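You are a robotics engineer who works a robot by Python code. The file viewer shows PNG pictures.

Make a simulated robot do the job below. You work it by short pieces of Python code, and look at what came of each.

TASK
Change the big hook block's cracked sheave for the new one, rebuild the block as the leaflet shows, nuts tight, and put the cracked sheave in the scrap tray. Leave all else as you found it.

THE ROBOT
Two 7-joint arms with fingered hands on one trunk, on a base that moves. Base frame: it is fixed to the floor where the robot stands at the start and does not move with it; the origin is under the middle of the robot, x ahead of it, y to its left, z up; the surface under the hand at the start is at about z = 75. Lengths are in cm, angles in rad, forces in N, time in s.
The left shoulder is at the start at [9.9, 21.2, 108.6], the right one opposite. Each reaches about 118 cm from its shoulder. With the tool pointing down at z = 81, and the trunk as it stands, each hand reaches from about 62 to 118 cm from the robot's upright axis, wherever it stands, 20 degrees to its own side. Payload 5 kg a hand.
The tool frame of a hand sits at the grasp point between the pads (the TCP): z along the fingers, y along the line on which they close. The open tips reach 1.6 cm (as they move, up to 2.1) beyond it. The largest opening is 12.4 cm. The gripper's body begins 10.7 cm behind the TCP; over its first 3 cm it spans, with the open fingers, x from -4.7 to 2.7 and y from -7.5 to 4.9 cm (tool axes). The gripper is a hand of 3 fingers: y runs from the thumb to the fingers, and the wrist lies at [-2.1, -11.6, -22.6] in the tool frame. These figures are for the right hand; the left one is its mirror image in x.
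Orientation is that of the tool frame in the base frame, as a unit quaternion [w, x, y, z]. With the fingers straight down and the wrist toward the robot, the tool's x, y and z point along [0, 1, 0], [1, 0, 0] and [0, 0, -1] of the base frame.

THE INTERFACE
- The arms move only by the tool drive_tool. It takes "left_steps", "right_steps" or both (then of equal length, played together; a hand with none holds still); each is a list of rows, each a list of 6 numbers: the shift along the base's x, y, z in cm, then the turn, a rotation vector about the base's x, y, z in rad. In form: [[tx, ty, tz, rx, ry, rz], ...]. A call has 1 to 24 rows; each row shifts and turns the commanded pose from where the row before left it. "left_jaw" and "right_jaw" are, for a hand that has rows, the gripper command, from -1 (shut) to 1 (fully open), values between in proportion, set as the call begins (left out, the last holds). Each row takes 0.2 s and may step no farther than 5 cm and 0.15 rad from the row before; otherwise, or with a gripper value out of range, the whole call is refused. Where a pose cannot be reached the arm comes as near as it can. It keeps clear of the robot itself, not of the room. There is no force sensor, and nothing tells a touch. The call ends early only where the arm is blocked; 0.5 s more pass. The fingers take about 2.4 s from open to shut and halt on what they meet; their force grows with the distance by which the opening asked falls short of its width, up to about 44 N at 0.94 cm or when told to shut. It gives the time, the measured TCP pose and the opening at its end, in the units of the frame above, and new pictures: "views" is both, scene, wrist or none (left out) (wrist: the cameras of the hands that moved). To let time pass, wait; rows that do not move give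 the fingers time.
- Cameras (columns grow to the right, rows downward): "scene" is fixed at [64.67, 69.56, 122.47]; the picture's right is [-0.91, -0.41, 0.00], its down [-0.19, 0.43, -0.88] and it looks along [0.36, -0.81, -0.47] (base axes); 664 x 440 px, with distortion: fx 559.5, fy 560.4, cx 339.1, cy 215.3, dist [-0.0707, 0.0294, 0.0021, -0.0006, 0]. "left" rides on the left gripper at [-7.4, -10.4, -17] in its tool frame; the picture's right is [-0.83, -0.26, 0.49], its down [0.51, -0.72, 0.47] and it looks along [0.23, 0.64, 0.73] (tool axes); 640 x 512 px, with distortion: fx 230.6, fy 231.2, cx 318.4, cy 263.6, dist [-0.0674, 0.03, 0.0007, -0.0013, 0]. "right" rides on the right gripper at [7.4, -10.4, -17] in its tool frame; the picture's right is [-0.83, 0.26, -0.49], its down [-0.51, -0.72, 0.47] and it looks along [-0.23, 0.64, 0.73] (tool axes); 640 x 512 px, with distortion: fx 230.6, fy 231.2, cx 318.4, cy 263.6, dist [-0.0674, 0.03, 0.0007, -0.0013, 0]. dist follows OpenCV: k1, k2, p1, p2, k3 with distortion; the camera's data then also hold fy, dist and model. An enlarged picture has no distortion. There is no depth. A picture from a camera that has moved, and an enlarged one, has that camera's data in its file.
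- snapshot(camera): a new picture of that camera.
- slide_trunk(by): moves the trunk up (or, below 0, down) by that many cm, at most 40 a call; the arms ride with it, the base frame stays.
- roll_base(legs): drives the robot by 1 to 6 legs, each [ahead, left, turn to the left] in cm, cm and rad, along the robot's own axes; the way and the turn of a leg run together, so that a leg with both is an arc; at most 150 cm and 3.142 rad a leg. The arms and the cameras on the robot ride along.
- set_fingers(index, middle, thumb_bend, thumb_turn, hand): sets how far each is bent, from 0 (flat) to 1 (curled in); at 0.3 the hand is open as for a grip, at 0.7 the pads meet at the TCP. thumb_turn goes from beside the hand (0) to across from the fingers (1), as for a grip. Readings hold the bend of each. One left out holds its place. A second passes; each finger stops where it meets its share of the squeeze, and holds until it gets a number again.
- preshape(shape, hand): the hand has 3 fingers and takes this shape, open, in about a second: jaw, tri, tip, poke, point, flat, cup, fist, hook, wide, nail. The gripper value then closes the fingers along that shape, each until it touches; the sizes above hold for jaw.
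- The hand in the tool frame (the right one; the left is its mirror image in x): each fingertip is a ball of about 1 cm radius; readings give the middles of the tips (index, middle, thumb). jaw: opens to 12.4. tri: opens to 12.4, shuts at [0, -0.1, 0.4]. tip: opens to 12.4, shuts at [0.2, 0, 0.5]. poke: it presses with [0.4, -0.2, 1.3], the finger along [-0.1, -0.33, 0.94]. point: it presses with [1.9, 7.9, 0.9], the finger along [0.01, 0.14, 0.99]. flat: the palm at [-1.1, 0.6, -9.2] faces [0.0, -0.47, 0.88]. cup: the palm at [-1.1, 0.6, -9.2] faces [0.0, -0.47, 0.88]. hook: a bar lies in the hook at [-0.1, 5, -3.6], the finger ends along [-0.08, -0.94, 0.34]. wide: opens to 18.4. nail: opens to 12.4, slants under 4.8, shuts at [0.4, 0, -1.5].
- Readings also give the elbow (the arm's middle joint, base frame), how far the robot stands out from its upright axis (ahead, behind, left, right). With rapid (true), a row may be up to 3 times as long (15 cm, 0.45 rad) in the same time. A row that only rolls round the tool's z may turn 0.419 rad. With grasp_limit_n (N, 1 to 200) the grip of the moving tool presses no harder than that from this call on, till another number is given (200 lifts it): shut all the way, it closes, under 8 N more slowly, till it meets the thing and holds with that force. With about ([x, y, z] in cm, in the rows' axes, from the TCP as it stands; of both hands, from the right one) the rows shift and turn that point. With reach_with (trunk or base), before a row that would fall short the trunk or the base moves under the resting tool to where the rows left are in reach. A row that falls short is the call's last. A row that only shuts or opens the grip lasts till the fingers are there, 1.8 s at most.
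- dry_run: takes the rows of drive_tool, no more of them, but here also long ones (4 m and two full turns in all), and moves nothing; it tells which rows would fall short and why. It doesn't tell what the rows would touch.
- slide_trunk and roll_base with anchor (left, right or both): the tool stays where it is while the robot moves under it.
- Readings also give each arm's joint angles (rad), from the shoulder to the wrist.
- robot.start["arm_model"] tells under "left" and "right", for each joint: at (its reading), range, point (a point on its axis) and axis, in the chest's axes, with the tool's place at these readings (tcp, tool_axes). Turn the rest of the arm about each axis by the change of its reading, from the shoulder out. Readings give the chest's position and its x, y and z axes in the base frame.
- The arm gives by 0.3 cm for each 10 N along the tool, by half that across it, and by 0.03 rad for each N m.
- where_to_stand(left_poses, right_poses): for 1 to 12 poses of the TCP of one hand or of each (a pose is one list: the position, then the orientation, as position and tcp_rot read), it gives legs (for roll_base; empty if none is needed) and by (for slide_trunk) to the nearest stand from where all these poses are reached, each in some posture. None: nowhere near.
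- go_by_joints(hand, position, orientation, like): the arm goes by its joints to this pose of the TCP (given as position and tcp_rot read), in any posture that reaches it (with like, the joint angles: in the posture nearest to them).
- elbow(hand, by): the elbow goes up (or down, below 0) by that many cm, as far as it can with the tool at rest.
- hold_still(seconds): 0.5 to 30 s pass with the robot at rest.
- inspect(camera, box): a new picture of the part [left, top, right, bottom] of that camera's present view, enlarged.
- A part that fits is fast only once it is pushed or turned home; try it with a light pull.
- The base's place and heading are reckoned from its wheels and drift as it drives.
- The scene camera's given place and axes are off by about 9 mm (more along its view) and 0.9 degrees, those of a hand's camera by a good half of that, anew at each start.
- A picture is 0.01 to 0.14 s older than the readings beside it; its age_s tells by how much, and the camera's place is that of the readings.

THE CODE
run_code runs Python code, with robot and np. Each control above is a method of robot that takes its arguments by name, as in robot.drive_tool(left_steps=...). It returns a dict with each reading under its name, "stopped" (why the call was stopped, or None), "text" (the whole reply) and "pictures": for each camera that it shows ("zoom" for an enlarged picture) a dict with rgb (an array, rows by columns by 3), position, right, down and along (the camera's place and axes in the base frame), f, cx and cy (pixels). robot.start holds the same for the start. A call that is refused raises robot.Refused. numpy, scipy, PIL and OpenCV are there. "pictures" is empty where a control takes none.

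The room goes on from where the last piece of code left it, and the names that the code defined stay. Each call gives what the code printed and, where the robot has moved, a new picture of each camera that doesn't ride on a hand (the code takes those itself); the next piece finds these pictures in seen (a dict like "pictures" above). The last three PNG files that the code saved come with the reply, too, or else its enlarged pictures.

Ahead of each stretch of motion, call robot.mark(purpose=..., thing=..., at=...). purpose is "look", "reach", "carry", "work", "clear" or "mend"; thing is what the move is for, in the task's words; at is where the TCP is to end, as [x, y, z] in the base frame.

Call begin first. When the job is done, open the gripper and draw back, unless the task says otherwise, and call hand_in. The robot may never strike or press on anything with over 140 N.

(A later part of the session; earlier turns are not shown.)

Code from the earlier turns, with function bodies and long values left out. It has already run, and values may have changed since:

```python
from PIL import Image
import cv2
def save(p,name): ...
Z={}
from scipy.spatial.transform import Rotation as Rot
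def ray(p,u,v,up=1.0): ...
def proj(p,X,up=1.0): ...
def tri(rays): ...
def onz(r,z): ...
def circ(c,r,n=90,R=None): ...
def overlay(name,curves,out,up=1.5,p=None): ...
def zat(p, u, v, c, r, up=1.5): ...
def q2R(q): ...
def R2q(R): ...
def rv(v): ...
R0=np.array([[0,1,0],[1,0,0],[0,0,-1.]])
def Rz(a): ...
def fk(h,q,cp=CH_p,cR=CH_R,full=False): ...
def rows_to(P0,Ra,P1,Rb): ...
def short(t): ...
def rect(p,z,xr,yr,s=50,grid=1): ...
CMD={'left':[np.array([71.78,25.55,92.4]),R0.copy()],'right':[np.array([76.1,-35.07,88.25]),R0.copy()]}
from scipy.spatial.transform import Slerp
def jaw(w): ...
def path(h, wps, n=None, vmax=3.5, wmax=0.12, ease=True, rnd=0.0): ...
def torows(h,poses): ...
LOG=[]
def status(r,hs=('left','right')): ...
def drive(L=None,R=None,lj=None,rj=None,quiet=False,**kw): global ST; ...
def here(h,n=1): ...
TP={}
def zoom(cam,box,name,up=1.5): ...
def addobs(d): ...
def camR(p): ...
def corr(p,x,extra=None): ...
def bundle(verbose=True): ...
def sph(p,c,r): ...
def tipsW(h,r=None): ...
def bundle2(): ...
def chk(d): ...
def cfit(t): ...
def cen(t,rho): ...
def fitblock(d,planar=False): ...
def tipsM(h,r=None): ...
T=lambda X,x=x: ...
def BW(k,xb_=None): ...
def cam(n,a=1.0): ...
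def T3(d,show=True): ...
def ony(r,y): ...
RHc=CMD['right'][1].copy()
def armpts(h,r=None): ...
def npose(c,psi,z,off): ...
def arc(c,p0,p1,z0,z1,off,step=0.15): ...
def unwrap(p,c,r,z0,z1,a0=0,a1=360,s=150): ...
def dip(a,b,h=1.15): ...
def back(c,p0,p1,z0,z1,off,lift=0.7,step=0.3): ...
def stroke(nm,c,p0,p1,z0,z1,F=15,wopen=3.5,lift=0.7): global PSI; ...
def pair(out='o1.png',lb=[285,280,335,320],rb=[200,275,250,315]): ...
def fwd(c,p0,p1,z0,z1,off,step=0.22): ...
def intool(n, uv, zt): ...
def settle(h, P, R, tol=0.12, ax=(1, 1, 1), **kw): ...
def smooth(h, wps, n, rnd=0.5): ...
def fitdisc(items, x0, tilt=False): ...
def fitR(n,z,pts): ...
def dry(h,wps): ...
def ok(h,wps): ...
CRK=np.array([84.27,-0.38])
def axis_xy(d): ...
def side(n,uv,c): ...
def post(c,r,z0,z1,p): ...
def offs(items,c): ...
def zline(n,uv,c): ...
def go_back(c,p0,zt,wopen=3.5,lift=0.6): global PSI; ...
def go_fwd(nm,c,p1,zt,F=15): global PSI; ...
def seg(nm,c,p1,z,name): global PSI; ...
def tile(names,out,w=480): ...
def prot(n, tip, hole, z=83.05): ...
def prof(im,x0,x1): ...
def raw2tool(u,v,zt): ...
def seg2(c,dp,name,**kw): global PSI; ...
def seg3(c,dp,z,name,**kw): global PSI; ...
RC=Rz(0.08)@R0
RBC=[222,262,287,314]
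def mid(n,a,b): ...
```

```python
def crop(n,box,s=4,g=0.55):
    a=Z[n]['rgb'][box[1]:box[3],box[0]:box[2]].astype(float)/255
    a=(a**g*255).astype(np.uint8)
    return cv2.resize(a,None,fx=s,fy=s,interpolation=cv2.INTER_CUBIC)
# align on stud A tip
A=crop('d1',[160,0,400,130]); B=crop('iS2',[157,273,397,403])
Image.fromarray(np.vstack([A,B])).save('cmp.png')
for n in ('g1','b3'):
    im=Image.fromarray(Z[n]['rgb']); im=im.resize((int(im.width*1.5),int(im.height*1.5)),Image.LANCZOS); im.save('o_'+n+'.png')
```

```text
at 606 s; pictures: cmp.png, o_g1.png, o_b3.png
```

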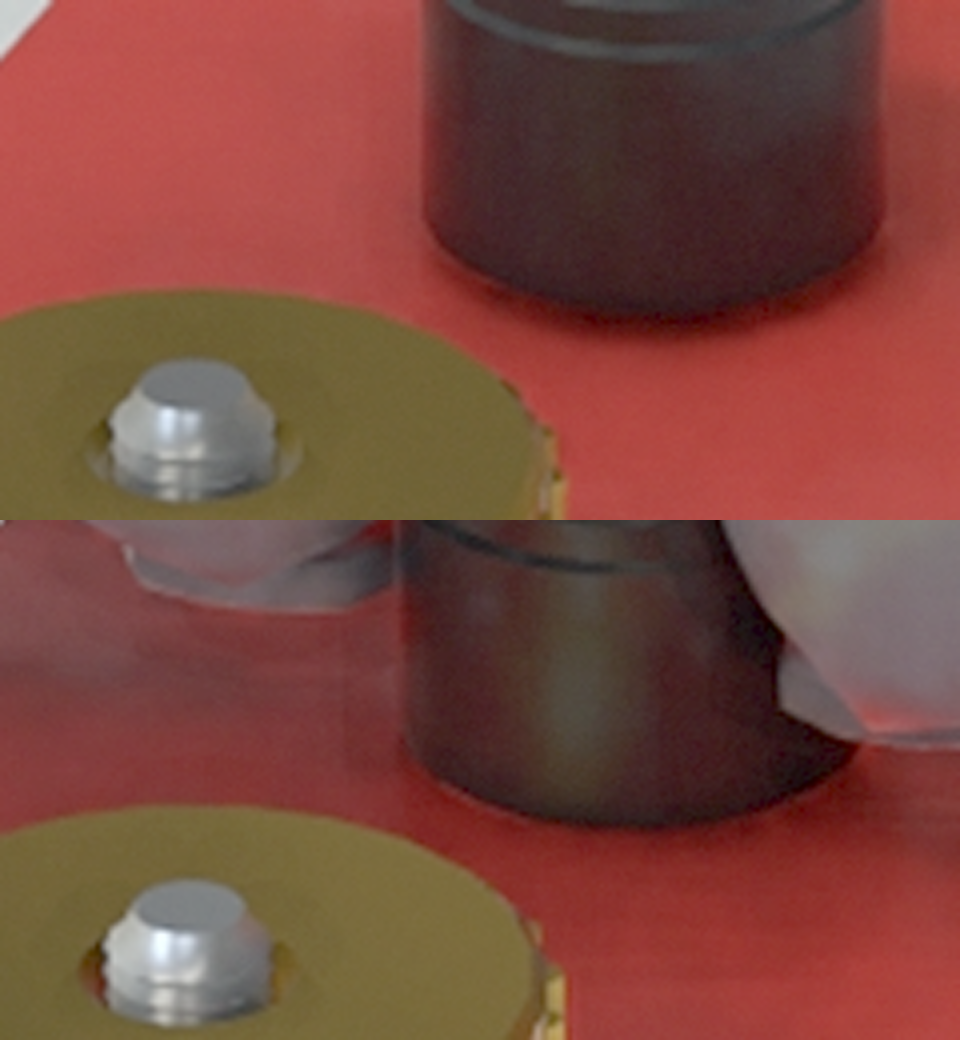

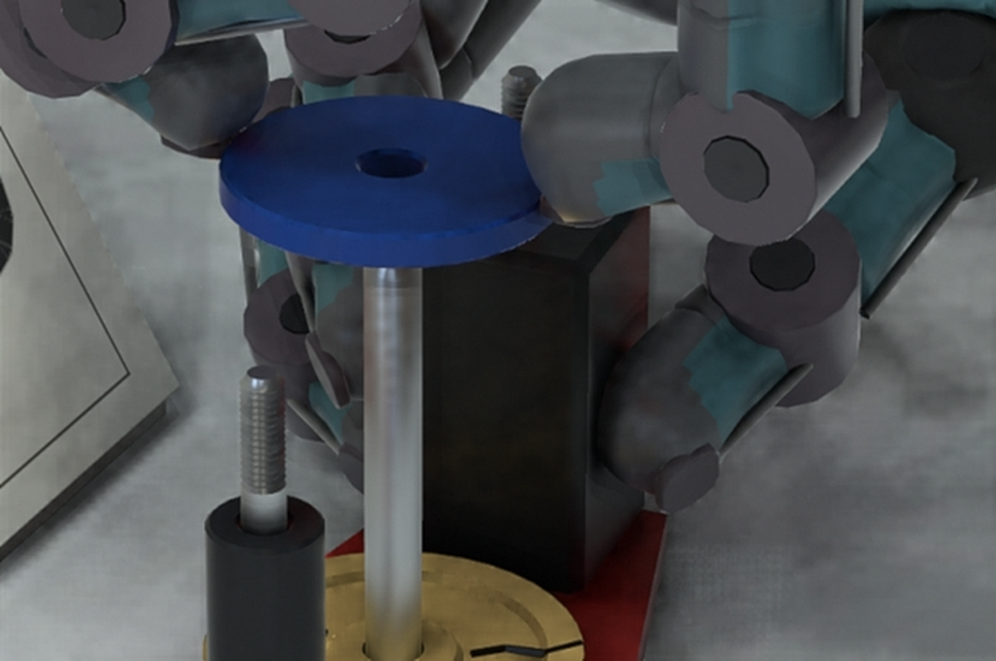

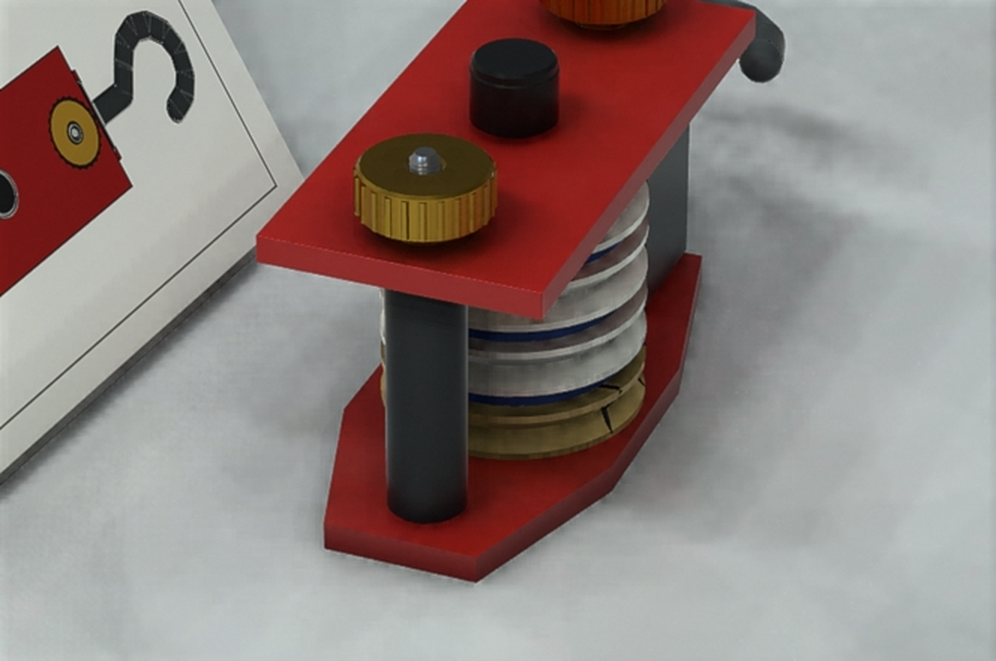

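```python
robot.mark(purpose='work',thing='axle cap: try it with a light pull',at=[95.33,2.15,82.22])
drive(L=[(np.array([95.33,2.15,z]),RC) for z in (81.8,82.05,82.22)])
zoom('scene',[305,192,371,236],'iS3'); zoom('right',RBC,'iR2')
Image.fromarray(np.vstack([crop('iS2',[157,233,397,403],3),crop('iS3',[157,233,397,403],3)])).save('cmp.png')
```

```text
left t 607.2 P [95.61  2.17 81.92] dP [ 0.28  0.02 -0.3 ] dR [-2.  7.  1.] w 0.84 tips [[-0.61, 1.27, -1.41], [1.28, -0.32, -7.25], [-0.29, -1.76, -1.54]]
at 607 s; pictures: scene, iS3.png, iR2.png, cmp.png
```

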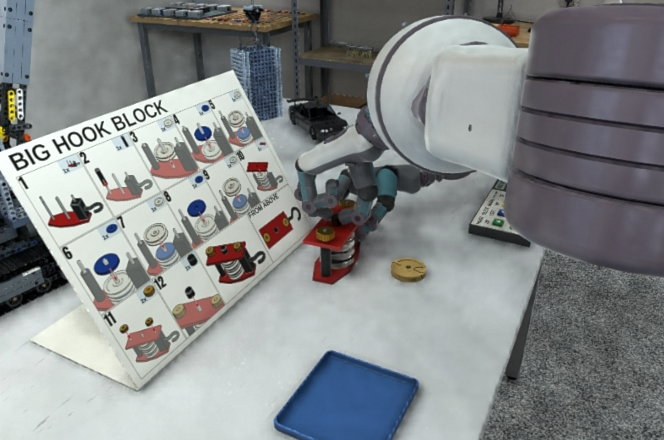

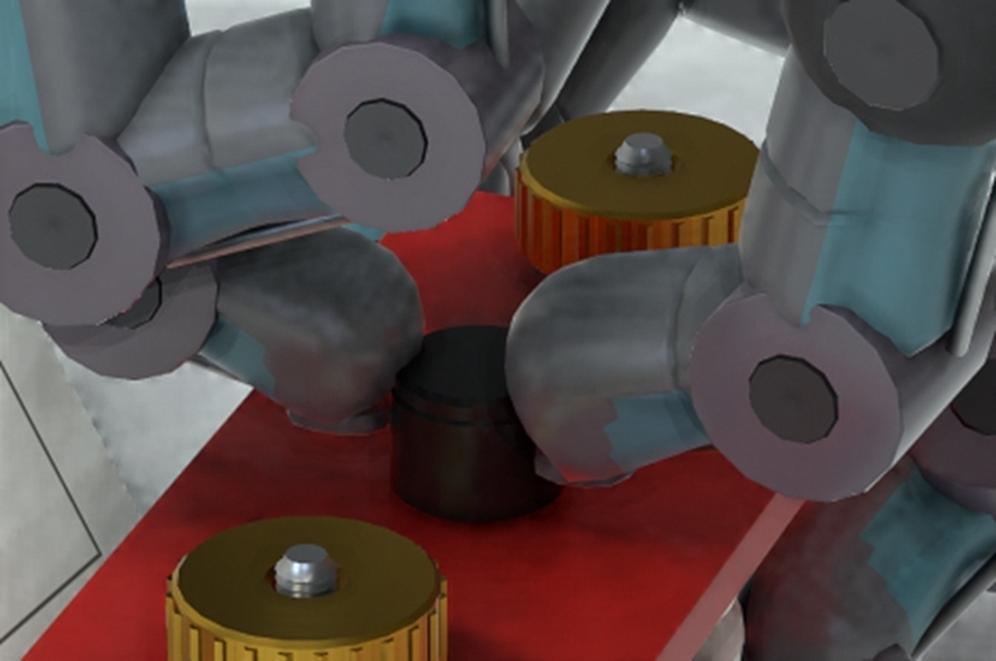

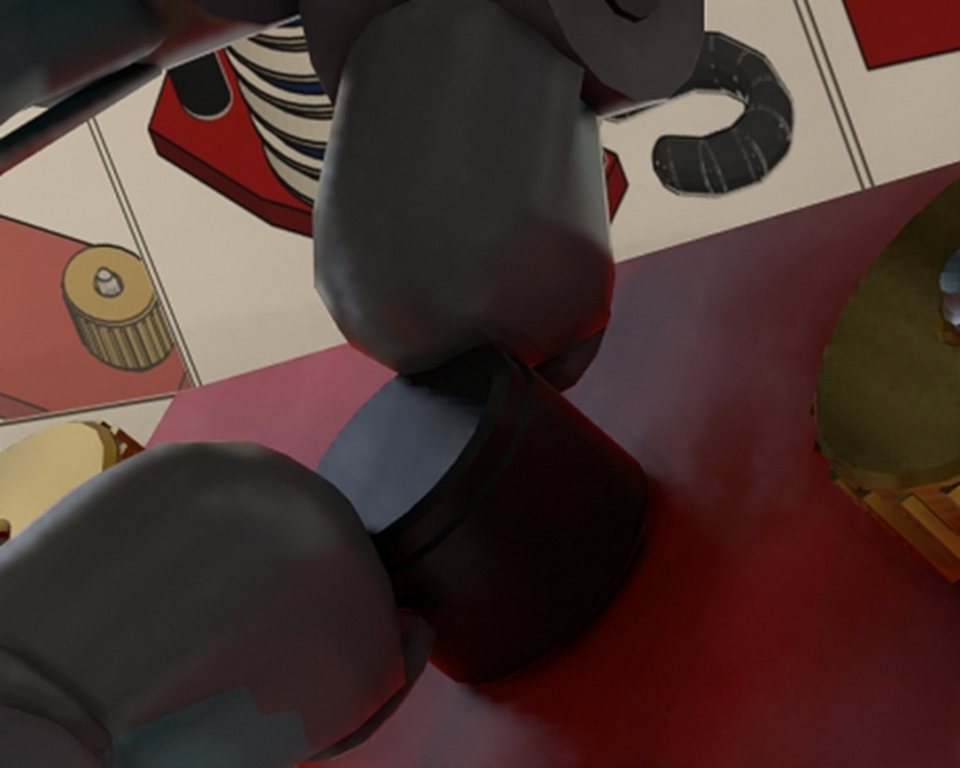

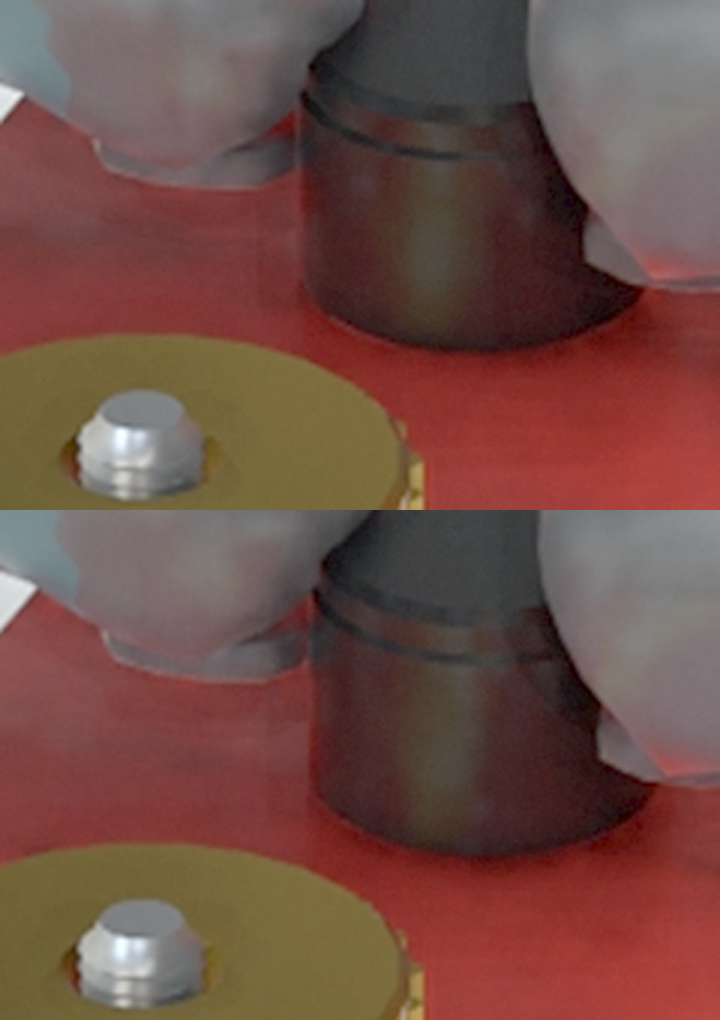

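```python
print(robot.start['left_position'],robot.start['left_tcp_rot'],robot.start['right_position'],robot.start['right_tcp_rot'])
Lw=[(np.array([95.33,2.15,86.]),RC),(np.array([90,10,92.]),RC),(np.array([80,24,94.]),Rz(0.15)@R0)]
print(ok('left',Lw))
Rs_=Rz(0.4)@R0
Ph,_=npose(CRK,0.4,78.2,(0.33,0)); print(CRK,Ph)
Rw=[(np.array([95.92,-8.5,79.9]),RHc),(np.array([96,-14,80.5]),RHc),(np.array([88,-12,84.]),Rs_),(np.array([Ph[0],Ph[1],80.]),Rs_),(np.array([Ph[0],Ph[1],75.2]),Rs_),(np.array([Ph[0],Ph[1],82]),Rs_)]
print(ok('right',Rw))
for psi in (0.4,0.1,-0.1,-0.3):
    print(psi,ok('right',Rw+[(np.array([91,-47.6,84]),Rz(psi)@R0),(np.array([91,-47.6,75.8]),Rz(psi)@R0)]))
```

```text
[63.75, 25.48, 92.36] [0.0, 0.707, 0.707, -0.001] [68.08, -34.97, 88.28] [0.0, 0.707, 0.707, 0.0]
ok
[84.27 -0.38] [84.4  -0.68 78.2 ]
ok
0.4 ok
0.1 ok
-0.1 ok
-0.3 ok
at 607 s; pictures: scene
```

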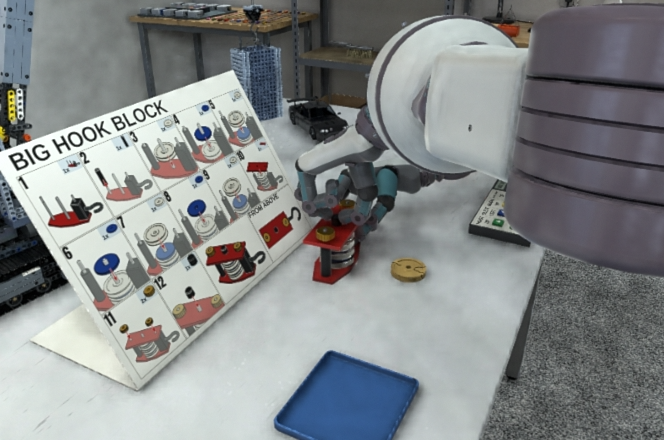

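```python
robot.mark(purpose='work',thing='axle cap: ease off the pull',at=[95.36,2.15,81.65])
drive(L=[(np.array([95.36,2.15,z]),RC) for z in (81.9,81.65)])
robot.mark(purpose='clear',thing='axle cap',at=[95.0,2.6,86.5])
drive(L=[(np.array([95.36,2.15,z]),RC) for z in (81.85,82.05,82.3,83.0,84.3)]+[(np.array([95.25,2.3,85.7]),RC),(np.array([95.0,2.6,86.5]),RC)],lj=3.5)
zoom('scene',[305,192,371,236],'iS4'); zoom('right',RBC,'iR3')
Image.fromarray(np.vstack([crop('d1',[160,0,400,130]),crop('iS4',[157,273,397,403])])).save('cmp.png')
```

```text
left t 608.1 P [95.56  2.18 81.93] dP [0.2  0.03 0.28] dR [-2.  7.  1.] w 0.99 tips [[-0.53, 1.31, -1.49], [1.25, -0.33, -7.15], [-0.29, -1.76, -1.54]]
left t 610.7 P [95.15  2.77 86.23] dP [ 0.15  0.17 -0.27] dR [1. 7. 1.] w 3.49 tips [[-0.45, 2.73, -1.5], [1.31, -0.38, -5.74], [-0.3, -2.95, -1.74]]
at 611 s; pictures: scene, iS4.png, iR3.png, cmp.png
```

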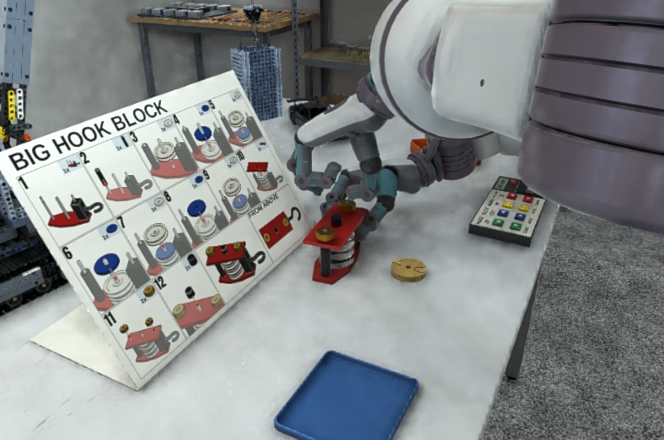

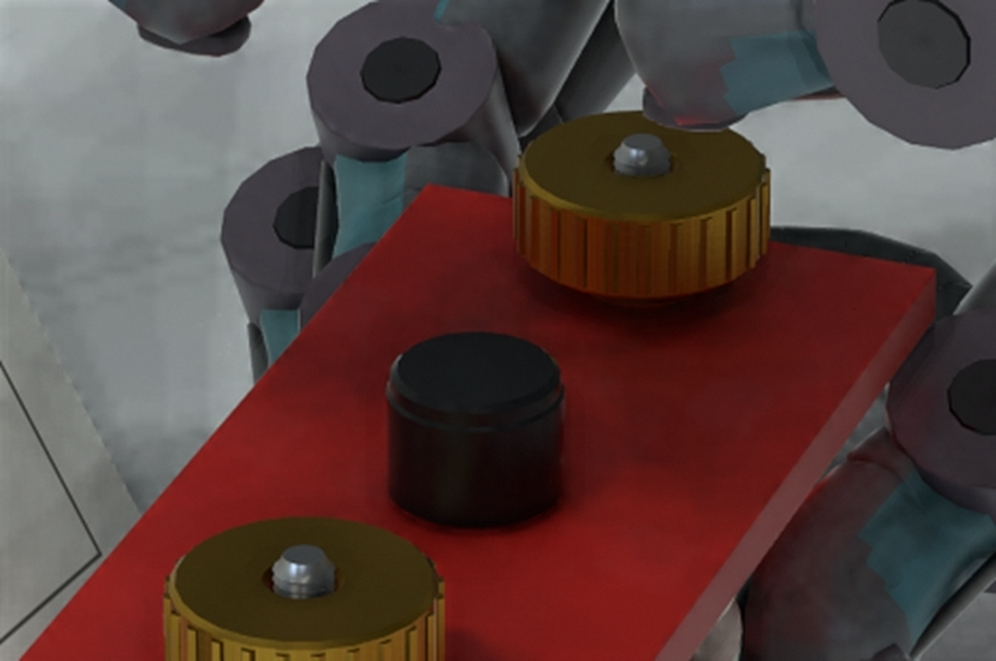

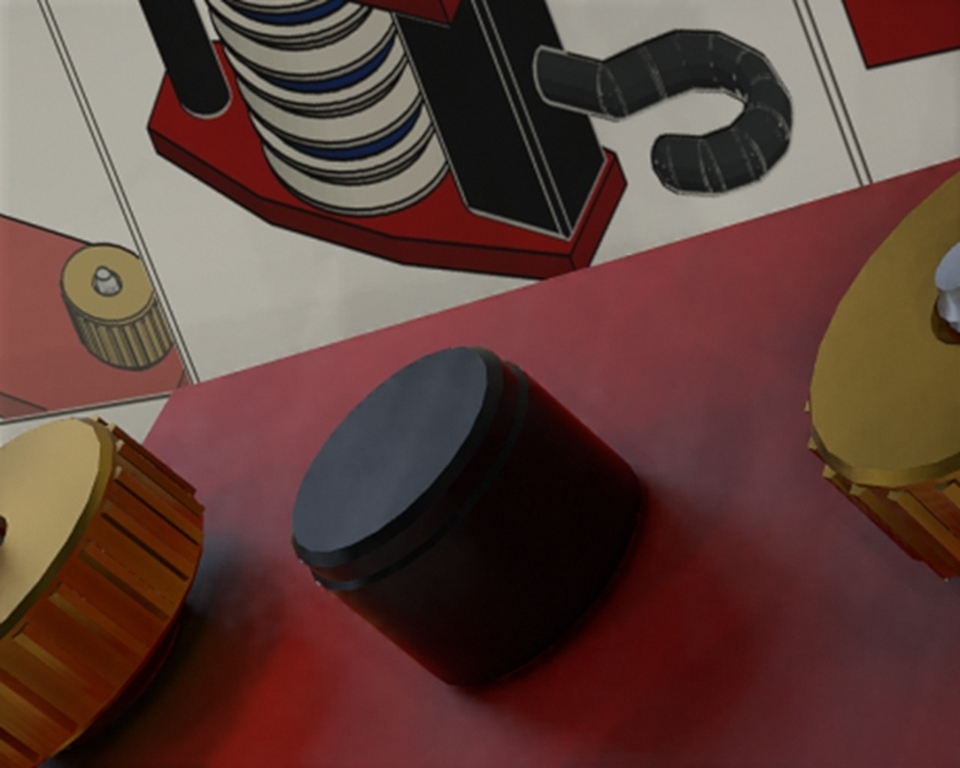

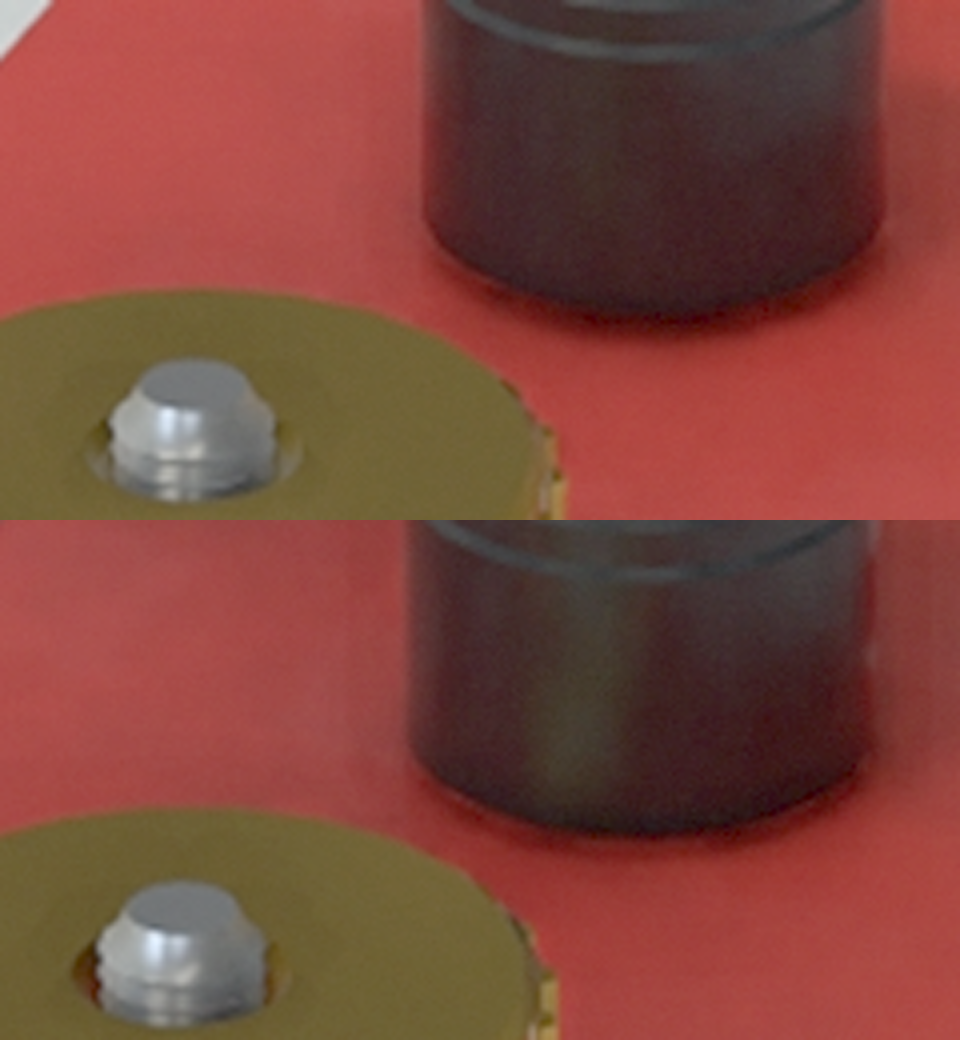

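```python
robot.mark(purpose='clear',thing='hook block',at=[95.5,-15,81.2])
RLend=Rz(-0.1)@R0
Lp=smooth('left',[(np.array([91,9,91.]),RC),(np.array([74,25,93.]),RLend)],14,rnd=0.8)
R1=here('right',5)
R2=smooth('right',[(np.array([95.92,-8.5,79.9]),RHc),(np.array([96,-13,80.5]),RHc),(np.array([95.5,-15,81.2]),RHc)],9,rnd=0.3)
print(ok('left',Lp))
drive(L=Lp,R=R1+R2,rj=6.5)
zoom('scene',[280,170,400,300],'jS'); 
r=robot.snapshot(camera='left'); Image.fromarray(r['pictures']['left']['rgb']).save('jL.png')
r=robot.snapshot(camera='right'); Image.fromarray(r['pictures']['right']['rgb']).save('jR.png')
```

```text
ok
left t 614.1 P [74.27 24.99 92.87] dP [ 0.27 -0.01 -0.13] dR [-2.  9. -0.] w 3.5 tips [[-0.45, 2.73, -1.5], [1.31, -0.38, -5.74], [-0.3, -2.95, -1.74]]
right t 614.1 P [ 95.42 -14.92  81.3 ] dP [-0.08  0.08  0.1 ] dR [2. 2. 1.] w 6.21 tips [[0.96, 4.25, 0.54], [-1.49, 4.24, 0.43], [-0.03, -4.27, 0.36]]
at 614 s; pictures: scene, jS.png, jL.png, jR.png
```

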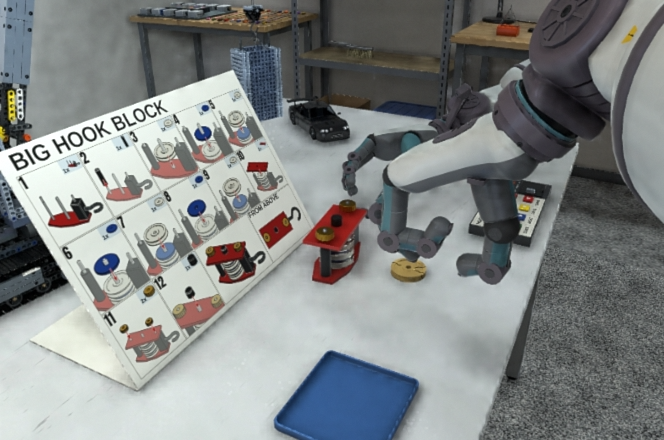

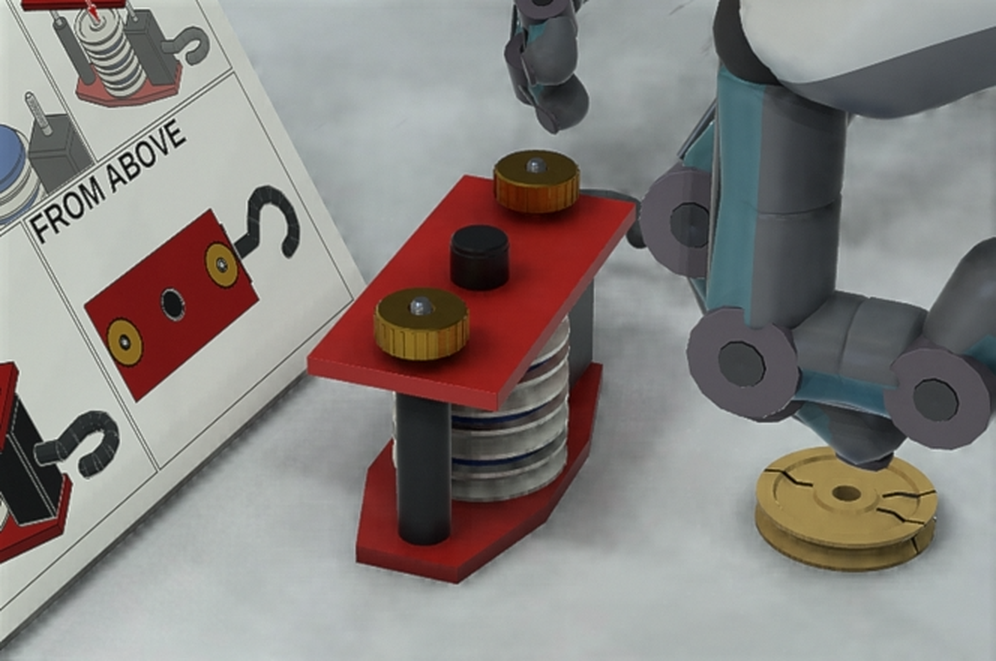

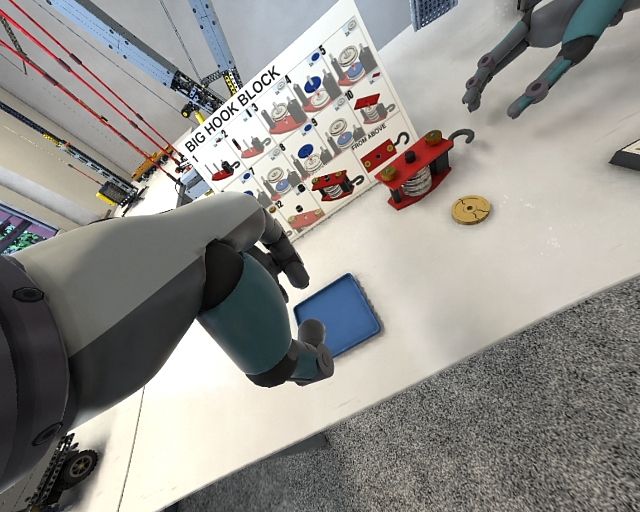

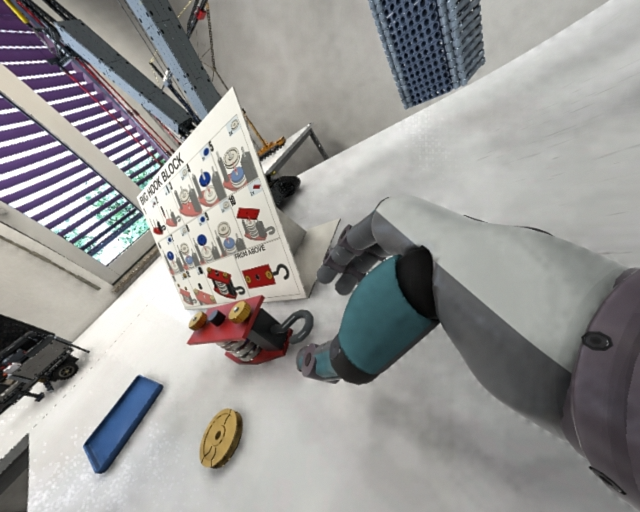

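```python
zoom('left',[372,110,492,230],'jL2')
Ph,_=npose(CRK,0.4,78.2,(0.33,0))
robot.mark(purpose='reach',thing='cracked sheave',at=[float(Ph[0]),float(Ph[1]),75.3])
r=robot.preshape(shape='nail',hand='right'); ST=r; status(r,['right'])
Rmid=Slerp([0,1],Rot.from_matrix([RHc,Rs_]))(0.65).as_matrix()
Rp=smooth('right',[(np.array([86.5,-11,83.5]),Rmid),(np.array([Ph[0],Ph[1]-0.5,81.]),Rs_),(Ph,Rs_)],18,rnd=0.8)
print(ok('right',Rp), max(Rot.from_matrix(b[1]@a[1].T).magnitude() for a,b in zip(Rp[:-1],Rp[1:])))
```

```text
right t 615.0 P [ 95.4  -14.88  81.32] dP [-0.1   0.12  0.12] dR [2. 2. 1.] w 11.66 tips [[-0.01, 6.9, 0.4], [-1.31, -0.47, -5.18], [0.03, -7.21, 0.28]]
(row 11: joint 2, 5 at its end (1 is at the shoulder); short by 1.9 cm and 0.105 rad; another posture of the a 0.09636061850866029
at 615 s; pictures: scene, jL2.png
```

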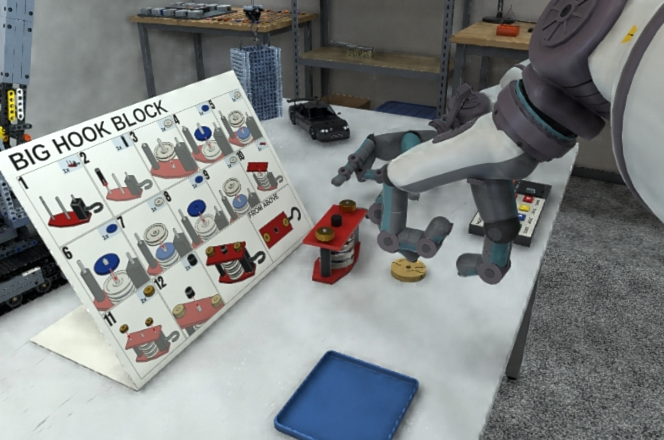

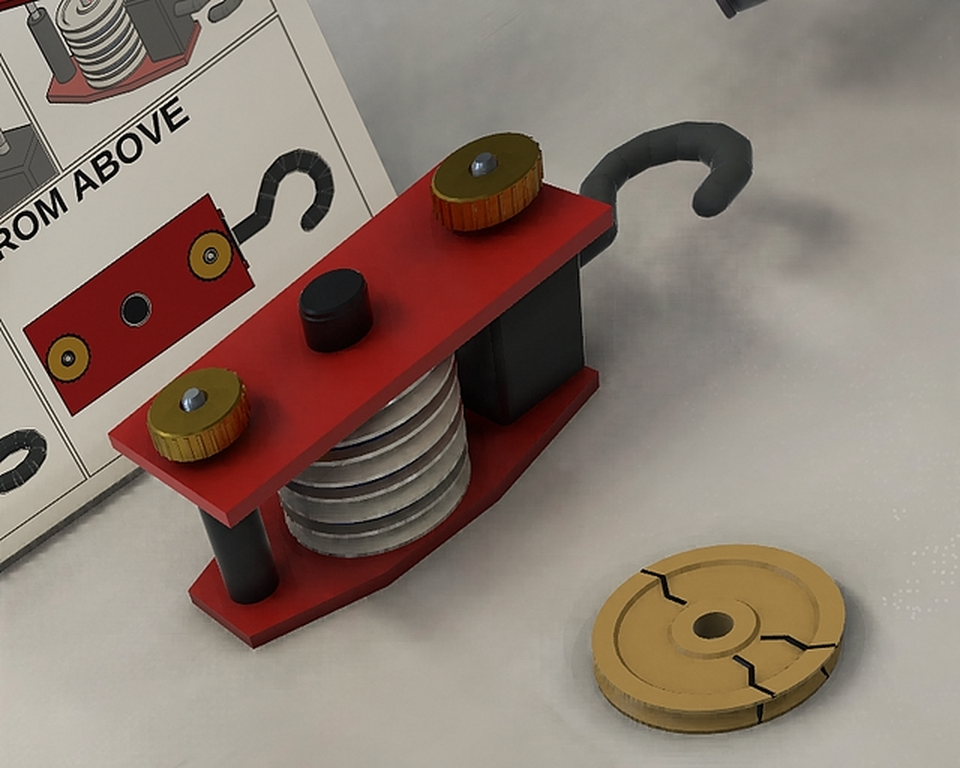

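```python
def swing(psi,fr,mid,n=18,zh=78.2):
    Rs2=Rz(psi)@R0; Ph,_=npose(CRK,psi,zh,(0.33,0))
    Rm=Slerp([0,1],Rot.from_matrix([RHc,Rs2]))(fr).as_matrix()
    return smooth('right',[(np.array(mid,float),Rm),(np.array([Ph[0],Ph[1]-0.5,81.]),Rs2),(Ph,Rs2)],n,rnd=0.8)
for psi in (0.4,0.6,0.8,1.0):
    for fr,mid in ((0.65,[86.5,-11,83.5]),(1.0,[88,-12,84]),(0.3,[86.5,-11,83.5])):
        Rp=swing(psi,fr,mid); print(psi,fr,ok('right',Rp+[(Rp[-1][0]-[0,0,3.1],Rp[-1][1])]))
print(robot.dry_run(right_steps=torows('right',swing(0.4,0.65,[86.5,-11,83.5])))['text'][:900])
print(ST['right_joint angles'],[j['range'] for j in robot.start['arm_model']['right']['joints']] if 'joints' in robot.start['arm_model']['right'] else robot.start['arm_model']['right'])
```

```text
0.4 0.65 (row 11: joint 2, 5 at its end (1 is at the shoulder); short by 1.9 cm and 0.105 rad; another posture of the a
0.4 1.0 ok
0.4 0.3 (row 10: joint 2, 5 at its end (1 is at the shoulder); short by 1.3 cm and 0.105 rad; another posture of the a
0.6 0.65 ok
0.6 1.0 ok
0.6 0.3 (row 11: joint 2, 5 at its end (1 is at the shoulder); short by 1.4 cm and 0.105 rad; another posture of the a
0.8 0.65 ok
0.8 1.0 ok
0.8 0.3 ok
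1.0 0.65 ok
1.0 1.0 ok
1.0 0.3 ok
right hand would fall short: row 11, 12, 13, 14, 15, 16 (row 11: joint 2, 5 at its end (1 is at the shoulder); short by 1.9 cm and 0.105 rad; another posture of the arm reaches the last pose; with reach_with the robot looks for a place from which the rows are in reach)
right fingertips at the last pose, as now bent (base frame): [[90.8, 2.1, 77.9], [84.6, -1.9, 83.9], [77.8, -3.4, 78.0]]
[-1.152, 2.196, 1.442, 1.539, 2.8, -0.262, -0.134] {'at': [0.12217, 2.07066, 0.33842, 2.17067, 1.18316, -0.76044, 1.14092], 'range': [[-1.15192, 2.96706], [-0.40143, 2.56563], [-2.56563, 2.56563], [0.03491, 2.51327], [-2.86234, 2.86234], [-2.00713, 2.00713], [-3.00197, 3.00197]], 'point': [[2.0, -12.8, 0.0], [2.0, -21.17, 0.0], [1.16, -33.77, 6.83], [2.44, -62.59, 24.21], [15.06, -56.01, 27.36], [38.38, -37.19, 29.31], [43.65, -37.19, 27.72]], 'axis': [[0.0, -1.0, 0.0], [-0.9925, 0.0, -0.1219], [-0.0584, -0.8776, 0.4758], [-0.4304, 0.4522, 0.7812], [0.7765, 0.6268, 0.065], [0.2634, -0.4165, 0.8701], [0.9571, 0.0002, -0.2896]], 'slides': [False, False, False, False, False, False, False], 'tcp': [61.04, -35.05, 17.94], 'tool_axes': [[-0.0003, 1.0, -0.0001], [0.8073, 0.0003, 0.5901], [0.5901, 0.0, -0.8073]]}
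at 620 s; pictures: scene
```

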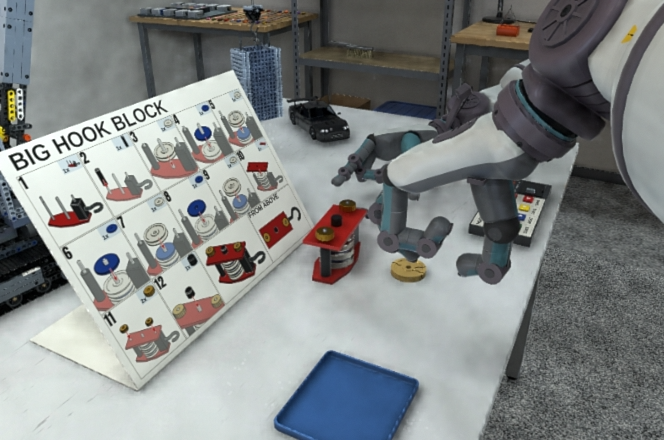

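```python
PSI=0.6; Rs_=Rz(PSI)@R0
Rp=swing(PSI,0.9,[87.5,-12,84],n=18)
print(ok('right',Rp), max(Rot.from_matrix(b[1]@a[1].T).magnitude() for a,b in zip(Rp[:-1],Rp[1:])))
assert ok('right',Rp)=='ok'
drive(R=Rp,rj=5.9)
def around(c,X,w,h):
    p=robot.snapshot(camera=c)['pictures'][c]; uv=proj(p,np.array([X]))[0]; H,W=p['rgb'].shape[:2]
    x0=np.clip(uv[0]-w/2,0,W-w); y0=np.clip(uv[1]-h/2,0,H-h); return [x0,y0,x0+w,y0+h]
zoom('right',around('right',[84.27,-0.38,76.5],150,120),'kR')
zoom('left',[420,160,520,240],'kL')
print(ST['right_joint angles'])
```

```text
ok 0.12221468108015629
right t 626.2 P [84.4  -0.67 78.15] dP [-0.06 -0.02 -0.05] dR [-2. -4. -3.] w 5.82 tips [[0.08, 3.95, -0.6], [-1.34, -0.35, -5.7], [0.07, -4.09, -0.73]]
[-0.658, 2.559, 1.011, 1.88, 1.098, -0.66, 0.993]
at 626 s; pictures: scene, kR.png, kL.png
```

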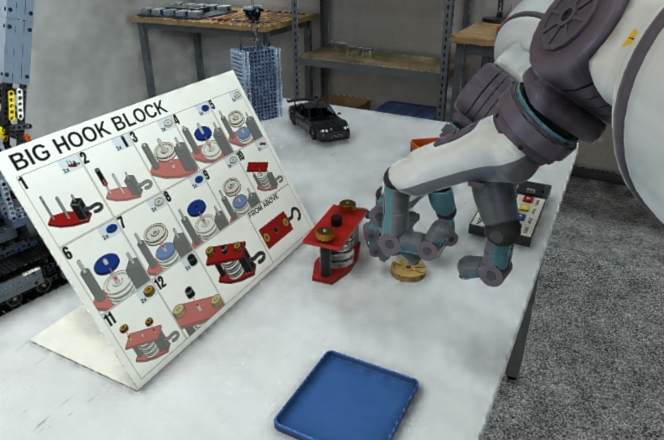

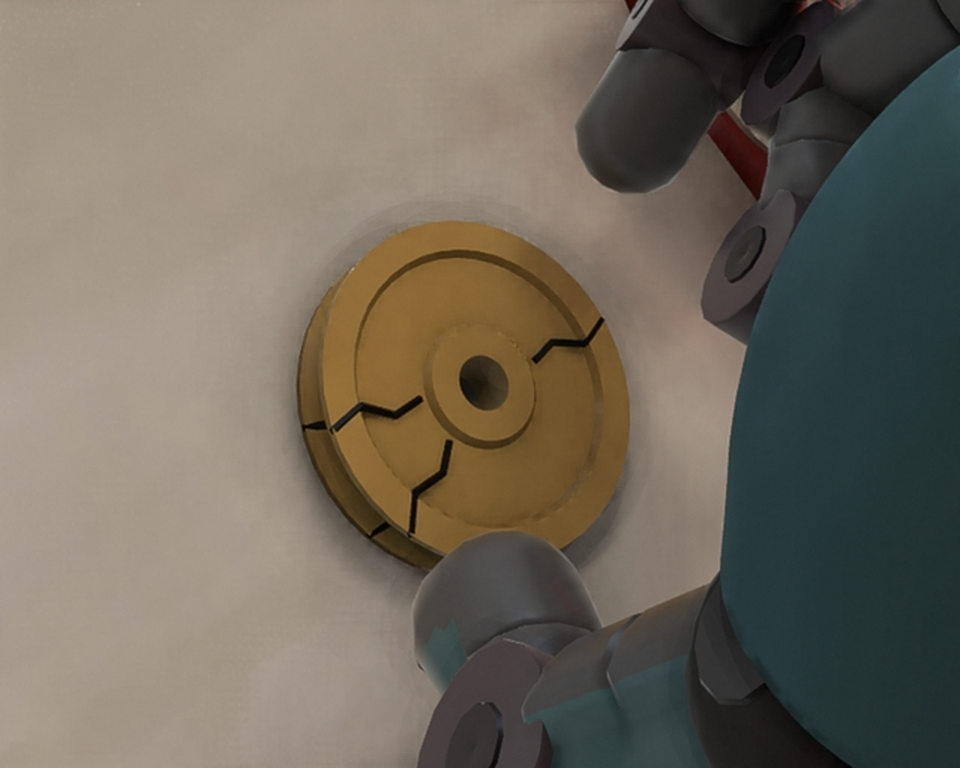

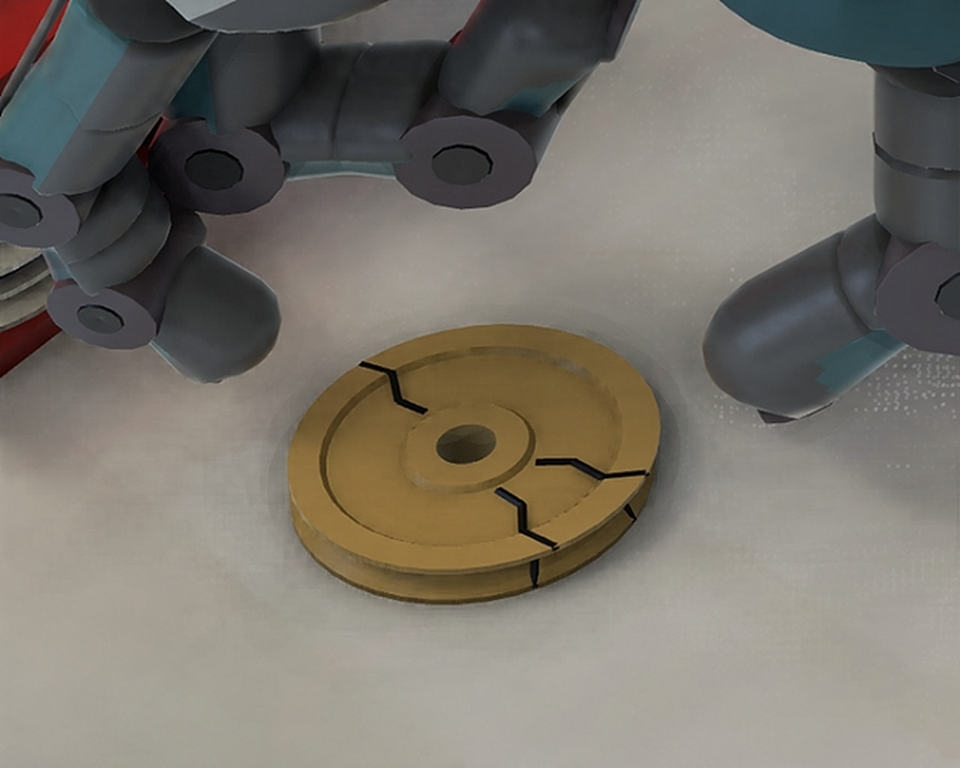

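```python
X=T3({'kR':(484,382),'kL':(466,443)})
Xr=onz(ray(cam('kR'),484,382,1.5),75.9); print(Xr)
Pm,Rm=TP['kR'][2:]; print('in tool',Rm.T@(Xr-Pm),Rm.T@(X-Pm))
# finger tip centres as the right camera sees them
overlay('kR',[circ(Pm+Rm@np.array(t),0.15) for t in ([0.08,3.95,-0.6],[0.07,-4.09,-0.73])]+[circ(Xr,2.2)],'ov.png',p=cam('kR'))
overlay('kL',[circ(Pm+Rm@np.array(t),0.15) for t in ([0.08,3.95,-0.6],[0.07,-4.09,-0.73])]+[circ(X,2.2)],'ov2.png',p=cam('kL'))
# how the left hand held a sheave
for c,r in LOG:
    if r['left_shape']=='nail' and 4.0<r['left_grip_width']<4.4 and r['left_position'][2]<77: print(r['t'],c['left'][0],r['left_position'],r['left_grip_width'],r['left_fingertips'])
```

```text
[84.61 -0.37 76.07] [0.04 0.04]
[84.77 -0.37 75.9 ]
in tool [0.05 0.47 2.25] [0.14 0.34 2.08]
323.8 [95.36  2.08 75.9 ] [95.43, 1.98, 75.88] 4.23 [[-0.42, 3.11, -1.43], [1.21, -0.54, -6.46], [-0.41, -3.45, -1.5]]
328.1 [84.    0.   75.42] [84.3, 0.05, 75.54] 4.18 [[-0.42, 3.11, -1.43], [1.29, -0.18, -7.14], [-0.31, -3.41, -1.66]]
335.6 [72.68 21.56 75.14] [72.82, 21.55, 75.13] 4.27 [[-0.32, 3.13, -1.51], [1.34, -0.56, -6.5], [-0.19, -3.4, -1.44]]
342.8 [95.37  2.07 75.9 ] [95.46, 2.07, 75.88] 4.22 [[-0.41, 3.11, -1.41], [1.3, -0.14, -7.06], [-0.35, -3.28, -1.54]]
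at 626 s; pictures: ov.png, ov2.png
```

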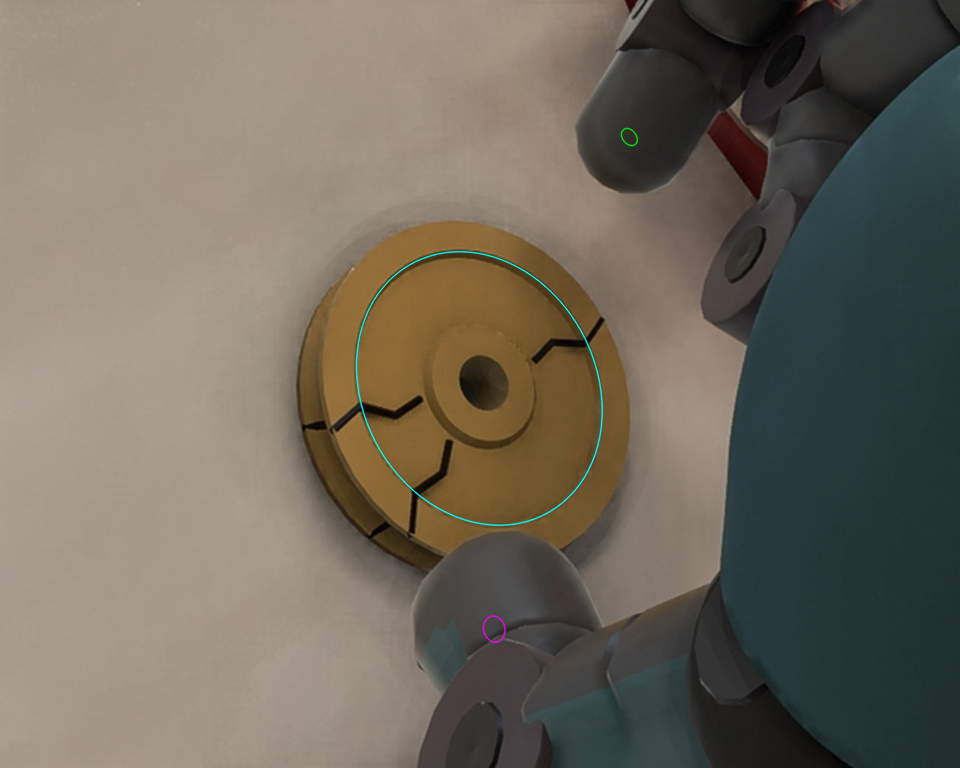

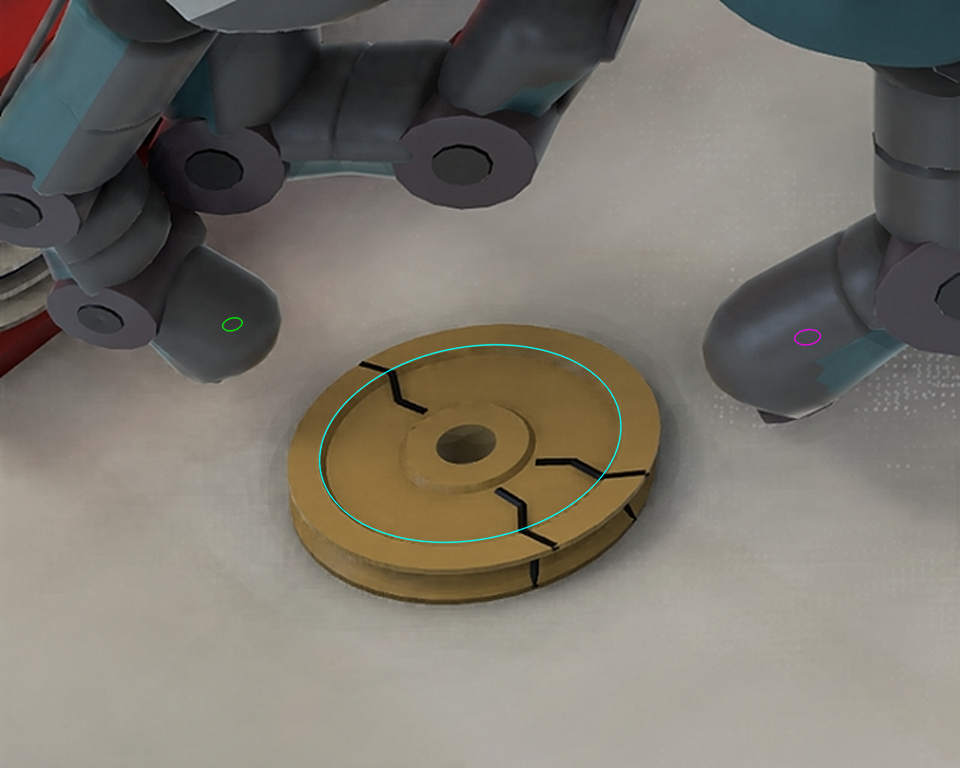

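```python
xy2=CMD['right'][0][:2]+np.array([0.48,0.06])
W=lambda z: (np.array([xy2[0],xy2[1],z]),Rs_)
print(ok('right',[W(75.2),W(82)]))
drive(R=[W(z) for z in (77.5,76.7,76.15,75.95)])
zoom('right',around('right',[84.6,-0.38,76.],150,120),'kR2'); zoom('left',[420,160,520,240],'kL2')
```

```text
ok
right t 628.0 P [85.01 -0.49 76.07] dP [0.07 0.1  0.12] dR [ 1. -3. -3.] w 5.85 tips [[0.08, 3.95, -0.6], [-1.34, -0.35, -5.7], [0.07, -4.09, -0.73]]
at 628 s; pictures: scene, kR2.png, kL2.png
```

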